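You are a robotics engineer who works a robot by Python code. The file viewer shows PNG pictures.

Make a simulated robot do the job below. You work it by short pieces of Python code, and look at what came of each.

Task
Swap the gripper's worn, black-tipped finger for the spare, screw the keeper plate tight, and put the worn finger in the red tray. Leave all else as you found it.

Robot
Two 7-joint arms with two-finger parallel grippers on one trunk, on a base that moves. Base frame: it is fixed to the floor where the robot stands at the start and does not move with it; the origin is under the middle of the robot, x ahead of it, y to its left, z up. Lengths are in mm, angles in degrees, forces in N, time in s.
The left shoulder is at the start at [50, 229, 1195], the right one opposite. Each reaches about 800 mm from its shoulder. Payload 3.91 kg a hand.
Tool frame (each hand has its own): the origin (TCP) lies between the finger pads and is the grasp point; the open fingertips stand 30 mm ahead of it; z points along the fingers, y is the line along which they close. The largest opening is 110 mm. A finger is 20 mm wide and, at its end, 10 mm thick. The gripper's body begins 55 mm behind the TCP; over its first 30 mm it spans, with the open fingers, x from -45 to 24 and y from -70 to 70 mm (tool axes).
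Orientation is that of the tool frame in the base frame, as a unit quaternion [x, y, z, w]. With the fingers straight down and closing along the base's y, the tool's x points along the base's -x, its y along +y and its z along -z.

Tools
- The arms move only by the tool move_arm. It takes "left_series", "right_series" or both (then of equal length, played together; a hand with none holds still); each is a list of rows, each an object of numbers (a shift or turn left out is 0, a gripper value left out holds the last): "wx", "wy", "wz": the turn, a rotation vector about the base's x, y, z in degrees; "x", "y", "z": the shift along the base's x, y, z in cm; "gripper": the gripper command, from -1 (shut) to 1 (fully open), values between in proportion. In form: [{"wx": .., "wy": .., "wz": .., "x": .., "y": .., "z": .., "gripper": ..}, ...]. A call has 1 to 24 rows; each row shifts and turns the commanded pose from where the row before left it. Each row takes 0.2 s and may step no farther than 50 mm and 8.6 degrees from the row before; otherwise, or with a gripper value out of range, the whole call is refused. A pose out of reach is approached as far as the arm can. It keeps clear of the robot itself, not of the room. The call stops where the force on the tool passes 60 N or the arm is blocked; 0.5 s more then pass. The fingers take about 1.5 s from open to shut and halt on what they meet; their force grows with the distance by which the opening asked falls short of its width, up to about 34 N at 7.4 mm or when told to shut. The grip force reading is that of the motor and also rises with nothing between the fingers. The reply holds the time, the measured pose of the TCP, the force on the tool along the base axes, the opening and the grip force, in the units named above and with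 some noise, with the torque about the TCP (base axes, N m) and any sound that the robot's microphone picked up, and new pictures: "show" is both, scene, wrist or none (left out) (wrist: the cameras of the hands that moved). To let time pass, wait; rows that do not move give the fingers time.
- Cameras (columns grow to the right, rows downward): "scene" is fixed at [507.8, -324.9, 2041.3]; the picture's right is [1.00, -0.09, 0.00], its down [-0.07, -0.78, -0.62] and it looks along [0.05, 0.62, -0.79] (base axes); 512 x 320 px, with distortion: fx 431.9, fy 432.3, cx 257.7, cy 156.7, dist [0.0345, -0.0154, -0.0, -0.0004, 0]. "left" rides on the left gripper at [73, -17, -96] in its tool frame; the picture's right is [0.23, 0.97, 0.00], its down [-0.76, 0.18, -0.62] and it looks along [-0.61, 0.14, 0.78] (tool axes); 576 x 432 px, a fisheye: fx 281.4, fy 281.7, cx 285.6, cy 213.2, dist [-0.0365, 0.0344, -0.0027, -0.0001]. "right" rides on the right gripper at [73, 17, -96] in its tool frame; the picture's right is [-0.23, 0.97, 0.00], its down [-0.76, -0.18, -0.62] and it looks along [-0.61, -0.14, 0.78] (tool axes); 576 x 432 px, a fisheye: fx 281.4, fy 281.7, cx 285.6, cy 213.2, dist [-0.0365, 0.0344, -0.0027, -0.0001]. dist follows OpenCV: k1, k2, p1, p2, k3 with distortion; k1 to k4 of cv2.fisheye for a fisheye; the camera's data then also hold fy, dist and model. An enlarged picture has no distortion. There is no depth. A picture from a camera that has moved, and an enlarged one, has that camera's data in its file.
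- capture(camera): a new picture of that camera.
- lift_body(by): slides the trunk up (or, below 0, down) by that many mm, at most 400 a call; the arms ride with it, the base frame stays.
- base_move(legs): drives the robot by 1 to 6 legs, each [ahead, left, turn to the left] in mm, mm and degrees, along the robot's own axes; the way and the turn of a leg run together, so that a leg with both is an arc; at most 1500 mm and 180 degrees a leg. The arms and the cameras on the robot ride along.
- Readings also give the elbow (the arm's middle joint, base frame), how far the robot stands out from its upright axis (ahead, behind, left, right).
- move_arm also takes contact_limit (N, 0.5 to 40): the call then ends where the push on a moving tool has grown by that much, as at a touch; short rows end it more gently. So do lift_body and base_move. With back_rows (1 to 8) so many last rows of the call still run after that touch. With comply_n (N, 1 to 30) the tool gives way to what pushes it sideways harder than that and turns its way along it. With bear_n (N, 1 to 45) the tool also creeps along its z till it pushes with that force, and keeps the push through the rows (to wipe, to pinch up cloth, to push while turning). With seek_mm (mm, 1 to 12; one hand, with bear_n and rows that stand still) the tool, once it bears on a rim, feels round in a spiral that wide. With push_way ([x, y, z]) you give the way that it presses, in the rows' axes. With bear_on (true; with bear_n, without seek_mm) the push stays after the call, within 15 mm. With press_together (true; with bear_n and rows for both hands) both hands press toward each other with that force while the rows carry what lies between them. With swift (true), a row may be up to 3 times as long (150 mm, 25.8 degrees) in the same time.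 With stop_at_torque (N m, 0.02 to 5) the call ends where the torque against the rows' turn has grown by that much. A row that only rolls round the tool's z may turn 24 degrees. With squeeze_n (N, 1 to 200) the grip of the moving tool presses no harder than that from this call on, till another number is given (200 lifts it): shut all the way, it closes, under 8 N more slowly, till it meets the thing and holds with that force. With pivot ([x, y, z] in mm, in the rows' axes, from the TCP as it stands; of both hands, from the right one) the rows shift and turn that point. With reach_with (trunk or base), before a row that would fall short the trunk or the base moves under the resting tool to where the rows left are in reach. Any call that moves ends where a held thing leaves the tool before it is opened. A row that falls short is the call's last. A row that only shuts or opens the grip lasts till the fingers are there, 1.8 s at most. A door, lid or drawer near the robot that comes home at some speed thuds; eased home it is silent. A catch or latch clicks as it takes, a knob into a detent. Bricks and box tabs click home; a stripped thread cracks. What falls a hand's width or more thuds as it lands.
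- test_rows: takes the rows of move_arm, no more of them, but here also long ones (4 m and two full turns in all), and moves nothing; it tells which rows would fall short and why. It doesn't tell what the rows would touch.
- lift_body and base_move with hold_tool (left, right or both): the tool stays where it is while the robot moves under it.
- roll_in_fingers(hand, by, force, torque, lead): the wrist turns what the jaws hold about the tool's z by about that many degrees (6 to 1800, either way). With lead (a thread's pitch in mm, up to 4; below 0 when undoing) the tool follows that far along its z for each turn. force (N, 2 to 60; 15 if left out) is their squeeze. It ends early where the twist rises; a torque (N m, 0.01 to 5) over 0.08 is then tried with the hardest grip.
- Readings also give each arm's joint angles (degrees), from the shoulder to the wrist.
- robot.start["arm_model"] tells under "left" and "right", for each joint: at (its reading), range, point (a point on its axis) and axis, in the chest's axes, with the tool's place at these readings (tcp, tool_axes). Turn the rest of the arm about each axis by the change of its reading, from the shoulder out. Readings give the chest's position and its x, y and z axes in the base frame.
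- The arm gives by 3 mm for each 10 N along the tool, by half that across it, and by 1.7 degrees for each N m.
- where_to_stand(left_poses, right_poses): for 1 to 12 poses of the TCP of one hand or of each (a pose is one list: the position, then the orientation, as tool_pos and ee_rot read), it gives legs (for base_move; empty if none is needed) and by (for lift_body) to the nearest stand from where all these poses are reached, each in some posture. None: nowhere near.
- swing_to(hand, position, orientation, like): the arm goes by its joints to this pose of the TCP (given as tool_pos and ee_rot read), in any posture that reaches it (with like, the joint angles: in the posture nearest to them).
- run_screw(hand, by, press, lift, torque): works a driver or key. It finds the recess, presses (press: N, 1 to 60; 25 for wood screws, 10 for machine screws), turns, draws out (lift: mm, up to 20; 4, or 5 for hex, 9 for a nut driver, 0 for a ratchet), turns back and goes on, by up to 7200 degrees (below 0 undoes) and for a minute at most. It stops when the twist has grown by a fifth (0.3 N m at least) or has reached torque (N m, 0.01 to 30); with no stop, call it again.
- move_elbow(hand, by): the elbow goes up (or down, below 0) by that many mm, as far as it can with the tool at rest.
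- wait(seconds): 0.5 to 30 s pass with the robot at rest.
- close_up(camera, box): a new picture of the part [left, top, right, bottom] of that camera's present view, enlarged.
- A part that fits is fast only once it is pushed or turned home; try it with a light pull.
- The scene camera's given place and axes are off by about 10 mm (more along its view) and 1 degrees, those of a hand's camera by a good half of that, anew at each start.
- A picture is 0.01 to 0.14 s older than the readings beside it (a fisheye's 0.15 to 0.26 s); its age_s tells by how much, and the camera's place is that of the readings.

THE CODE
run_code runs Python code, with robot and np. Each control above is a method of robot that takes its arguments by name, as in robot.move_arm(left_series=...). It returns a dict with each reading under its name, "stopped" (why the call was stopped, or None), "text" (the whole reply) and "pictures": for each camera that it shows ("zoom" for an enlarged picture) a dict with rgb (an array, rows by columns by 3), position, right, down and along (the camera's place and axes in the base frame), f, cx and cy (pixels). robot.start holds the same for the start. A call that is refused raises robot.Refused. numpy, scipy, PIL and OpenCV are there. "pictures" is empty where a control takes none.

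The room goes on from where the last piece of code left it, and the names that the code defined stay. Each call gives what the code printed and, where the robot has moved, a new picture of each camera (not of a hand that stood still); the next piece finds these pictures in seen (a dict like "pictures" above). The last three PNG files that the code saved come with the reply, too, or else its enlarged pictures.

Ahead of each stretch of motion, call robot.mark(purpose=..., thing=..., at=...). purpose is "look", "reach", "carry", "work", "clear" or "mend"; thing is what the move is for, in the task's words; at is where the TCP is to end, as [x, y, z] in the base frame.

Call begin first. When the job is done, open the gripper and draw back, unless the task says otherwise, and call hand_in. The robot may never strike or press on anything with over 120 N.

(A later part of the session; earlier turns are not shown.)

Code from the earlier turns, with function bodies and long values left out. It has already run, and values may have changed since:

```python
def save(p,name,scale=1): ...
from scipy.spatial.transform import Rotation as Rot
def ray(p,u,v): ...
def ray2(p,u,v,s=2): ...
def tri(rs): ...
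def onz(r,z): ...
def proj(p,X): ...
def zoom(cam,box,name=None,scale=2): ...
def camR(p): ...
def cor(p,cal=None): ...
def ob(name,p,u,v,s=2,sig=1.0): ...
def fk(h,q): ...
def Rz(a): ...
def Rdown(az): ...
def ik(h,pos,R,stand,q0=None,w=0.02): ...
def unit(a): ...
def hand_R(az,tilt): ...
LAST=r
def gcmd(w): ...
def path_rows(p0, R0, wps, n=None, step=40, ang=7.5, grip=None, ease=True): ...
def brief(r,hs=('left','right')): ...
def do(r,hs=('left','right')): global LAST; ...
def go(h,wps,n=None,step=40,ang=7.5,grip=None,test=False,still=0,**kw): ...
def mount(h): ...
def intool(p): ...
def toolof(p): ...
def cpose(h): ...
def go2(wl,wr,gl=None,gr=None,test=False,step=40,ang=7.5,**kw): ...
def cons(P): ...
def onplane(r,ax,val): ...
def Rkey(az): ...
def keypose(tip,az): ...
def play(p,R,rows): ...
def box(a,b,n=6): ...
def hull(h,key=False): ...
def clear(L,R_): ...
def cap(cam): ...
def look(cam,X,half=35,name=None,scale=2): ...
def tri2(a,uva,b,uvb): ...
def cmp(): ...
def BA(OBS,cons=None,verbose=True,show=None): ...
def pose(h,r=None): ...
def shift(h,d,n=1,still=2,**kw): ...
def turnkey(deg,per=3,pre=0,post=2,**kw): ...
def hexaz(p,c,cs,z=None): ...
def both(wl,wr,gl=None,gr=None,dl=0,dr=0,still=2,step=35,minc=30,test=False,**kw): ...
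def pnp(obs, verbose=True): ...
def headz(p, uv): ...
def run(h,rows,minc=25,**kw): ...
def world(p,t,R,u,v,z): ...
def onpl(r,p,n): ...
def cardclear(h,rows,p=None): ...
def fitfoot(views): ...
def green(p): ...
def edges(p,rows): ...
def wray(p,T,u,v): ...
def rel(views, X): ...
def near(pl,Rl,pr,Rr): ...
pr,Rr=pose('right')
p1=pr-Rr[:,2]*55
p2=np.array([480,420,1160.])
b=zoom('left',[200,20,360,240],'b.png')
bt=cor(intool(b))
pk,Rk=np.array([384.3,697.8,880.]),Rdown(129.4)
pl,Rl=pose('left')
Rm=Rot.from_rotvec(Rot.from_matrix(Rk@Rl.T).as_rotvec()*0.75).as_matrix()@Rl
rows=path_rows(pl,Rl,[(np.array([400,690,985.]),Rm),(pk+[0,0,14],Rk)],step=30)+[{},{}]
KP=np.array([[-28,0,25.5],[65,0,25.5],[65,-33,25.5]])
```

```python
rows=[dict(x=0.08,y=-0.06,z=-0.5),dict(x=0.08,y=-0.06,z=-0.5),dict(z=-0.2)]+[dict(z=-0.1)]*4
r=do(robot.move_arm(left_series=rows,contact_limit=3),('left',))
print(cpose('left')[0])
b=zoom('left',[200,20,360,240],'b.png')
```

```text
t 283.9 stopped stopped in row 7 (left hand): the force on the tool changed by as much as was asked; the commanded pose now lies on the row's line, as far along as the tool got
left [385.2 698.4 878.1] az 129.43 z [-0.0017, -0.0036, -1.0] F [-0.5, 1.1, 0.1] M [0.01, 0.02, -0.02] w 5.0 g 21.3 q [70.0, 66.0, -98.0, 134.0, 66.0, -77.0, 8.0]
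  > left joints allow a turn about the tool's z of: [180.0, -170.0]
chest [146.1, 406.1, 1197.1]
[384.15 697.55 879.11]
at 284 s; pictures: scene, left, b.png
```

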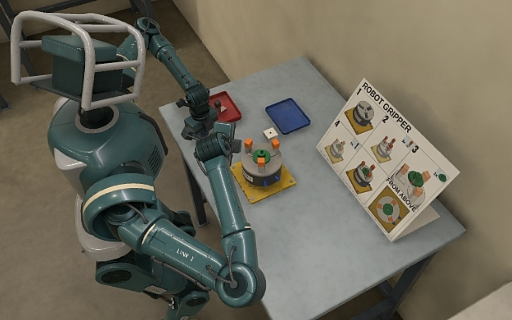

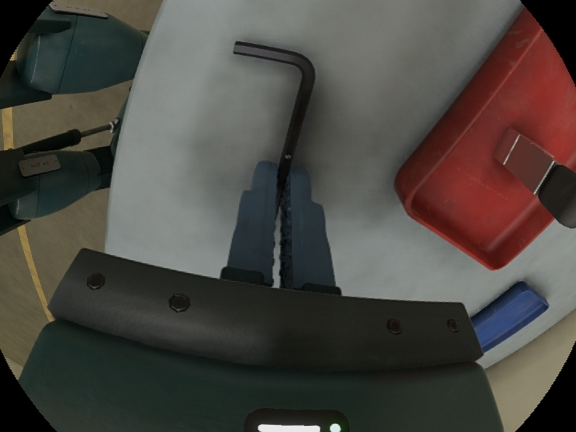

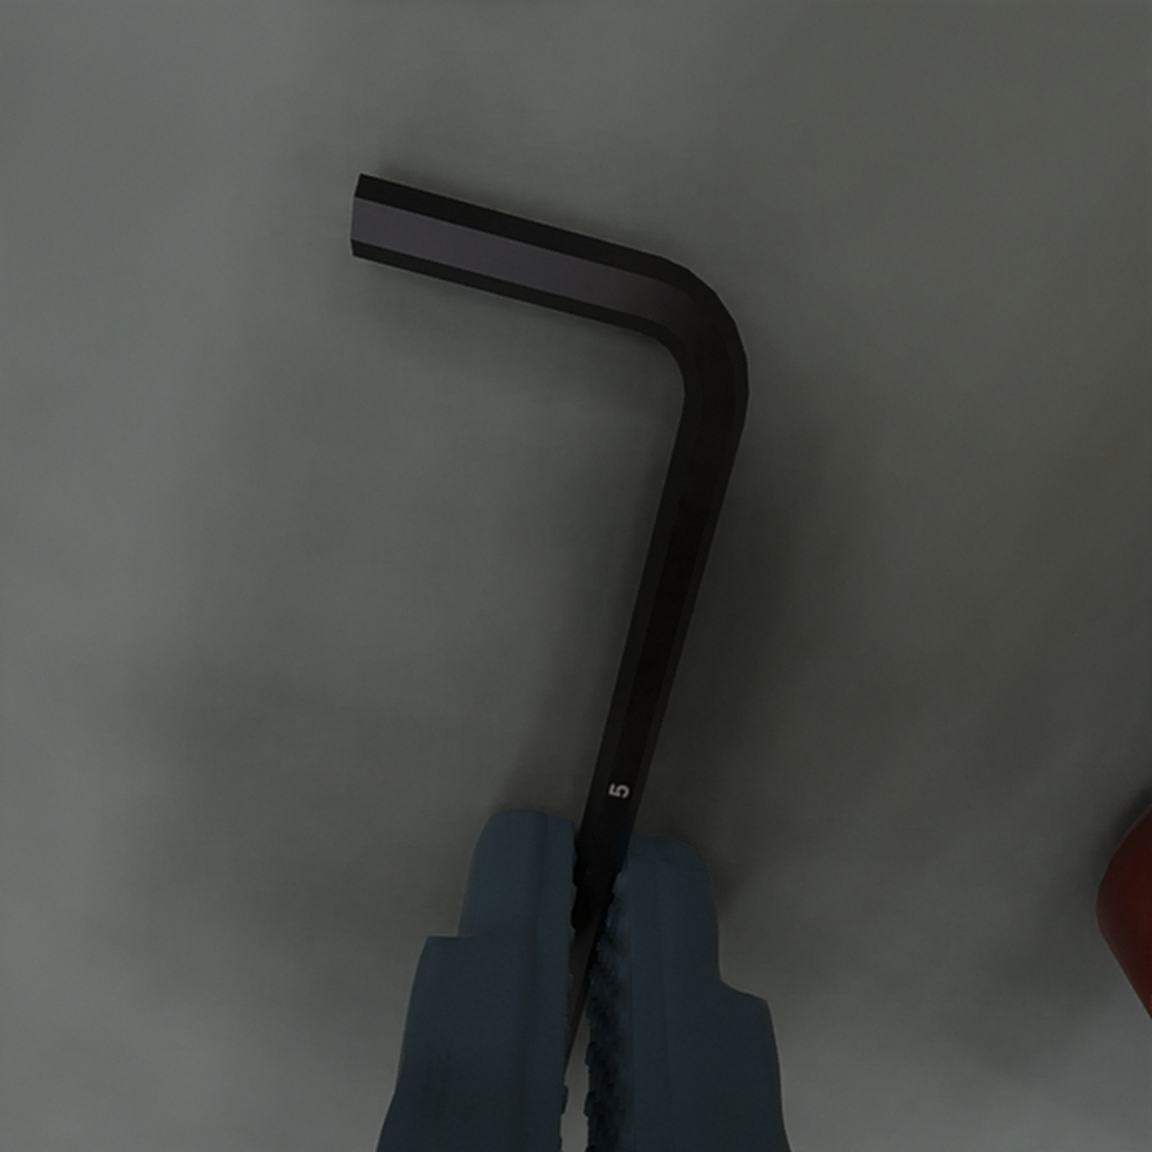

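```python
pl,Rl=pose('left')
pe=np.array([400,715,1100.])
robot.mark(purpose='clear',thing='hex key',at=pe.tolist())
rows=[dict(gripper=gcmd(24)),dict(z=1.0),dict(z=2.5)]+path_rows(pl+[0,0,35],Rl,[(pe,Rl)],step=35,grip=70)+[{},{}]
r=run('left',rows)
p=cap('left')
a=look('left',[365,712,852],45,'a.png')
b=zoom('scene',[175,70,335,215],'b.png')
c=look('right',[577,519,965],48,'c.png')
print(proj(cor(a),np.array([[402,676,852.5],[318,727,852.5]]))*2)
```

```text
11 168 every row is in reach
t 286.4 stopped None
left [ 399.5  714.9 1102.7] az 129.43 z [0.0001, -0.0045, -1.0] F [0.3, 0.1, -0.2] M [-0.01, -0.04, 0.0] w 70.3 g 0.2 q [99.0, 68.0, -77.0, 133.0, 107.0, -103.0, 4.0]
  > left_mean force: [-0.39, 0.07, 0.76]
  > right_mean force: [0.23, -0.56, 0.16]
  > left joints allow a turn about the tool's z of: [180.0, -170.0]
chest [146.0, 406.3, 1193.6]
[[ 571.94 1094.48]
 [ 422.33  170.24]]
at 286 s; pictures: scene, left, a.png, b.png, c.png
```

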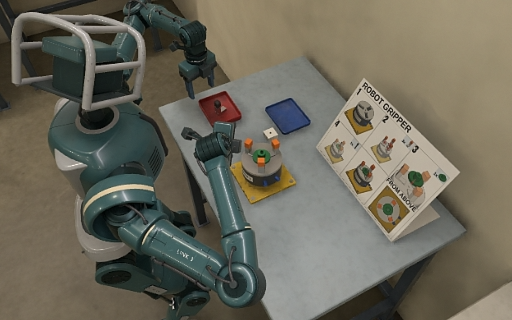

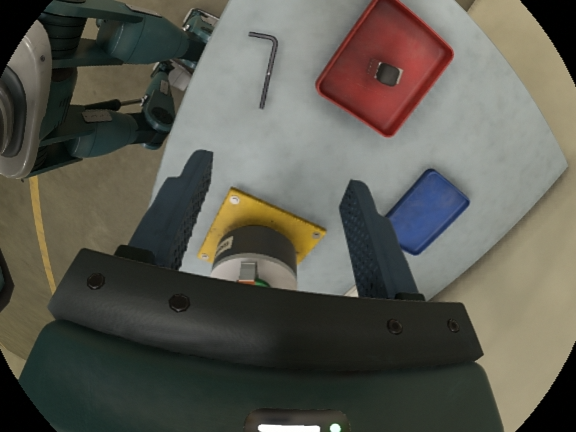

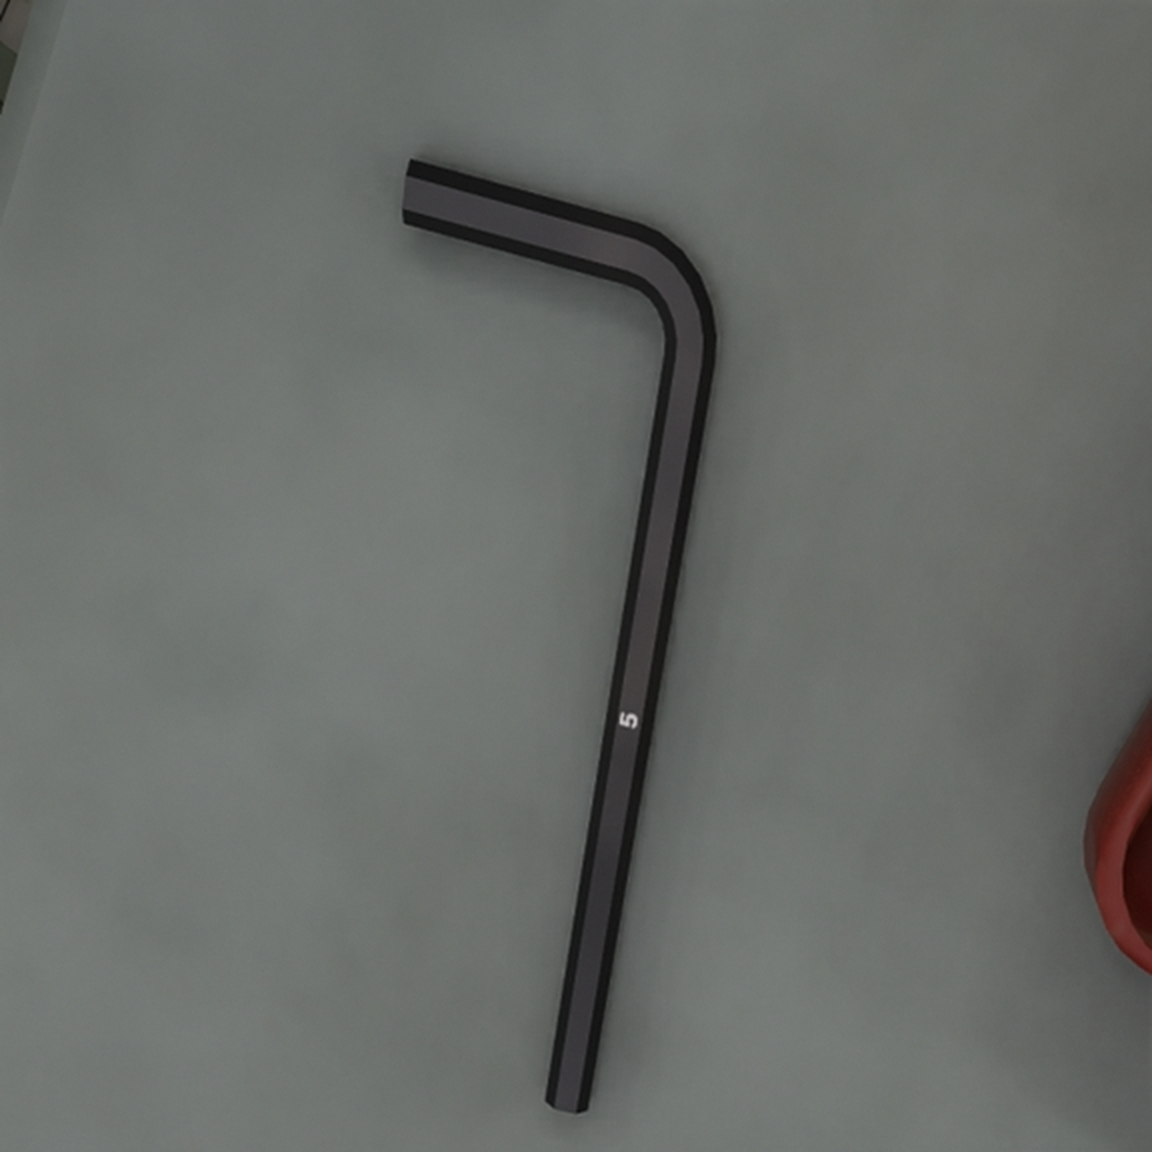

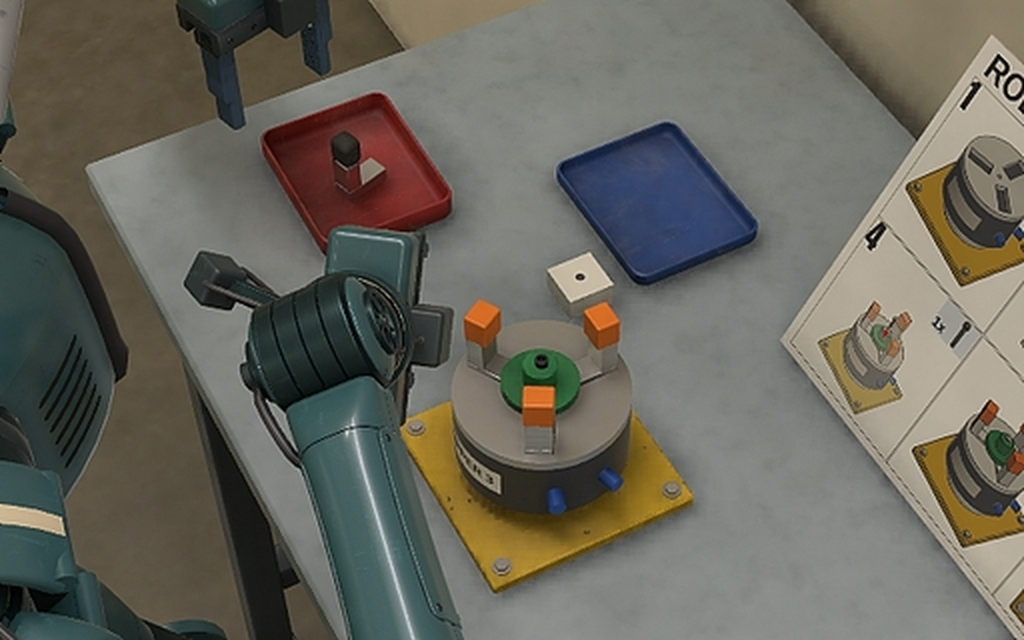

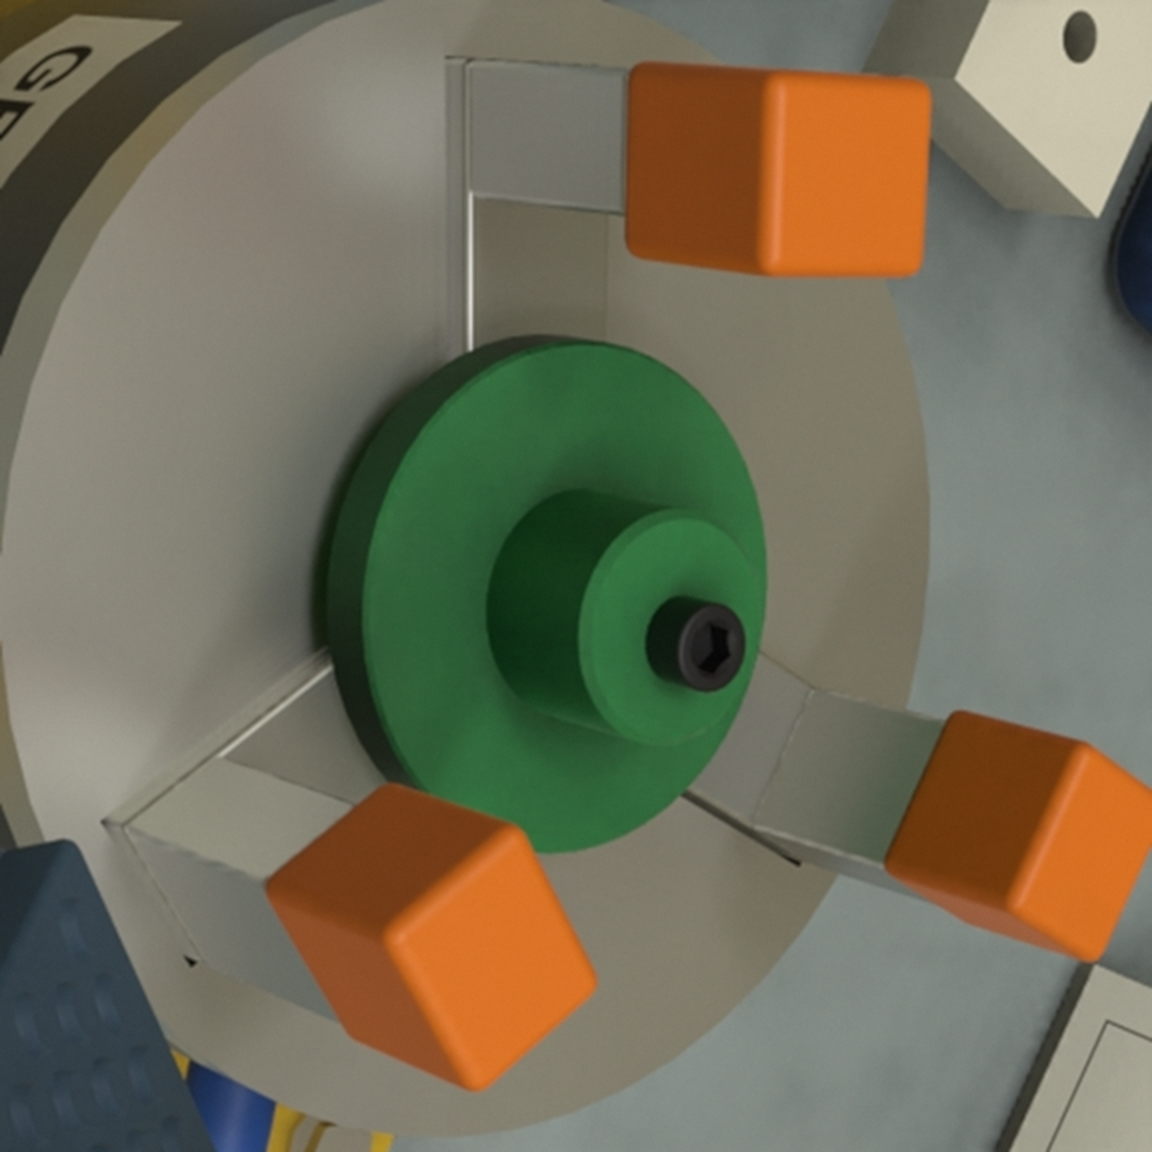

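```python
from PIL import Image
s0=robot.start['pictures']['scene']['rgb']; s1=cap('scene')['rgb']
im=np.vstack([np.array(s0)[50:250,150:470],np.array(s1)[50:250,150:470]]).astype(np.uint8)
Image.fromarray(im).resize((960,1200),Image.LANCZOS).save('cmp.png')
```

```text
at 286 s; pictures: cmp.png
```

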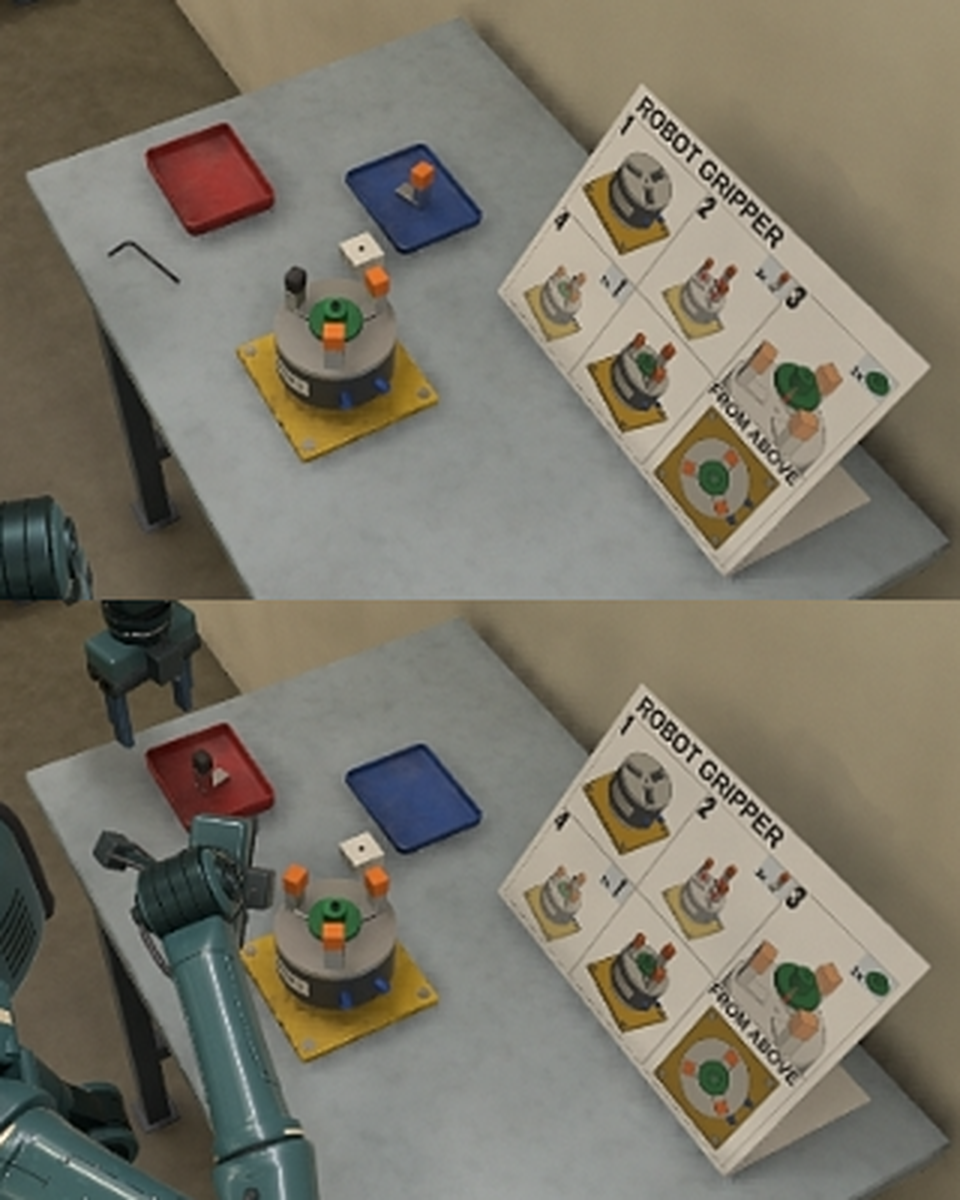

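Request:
hand_in()

```text
Handed in.
```

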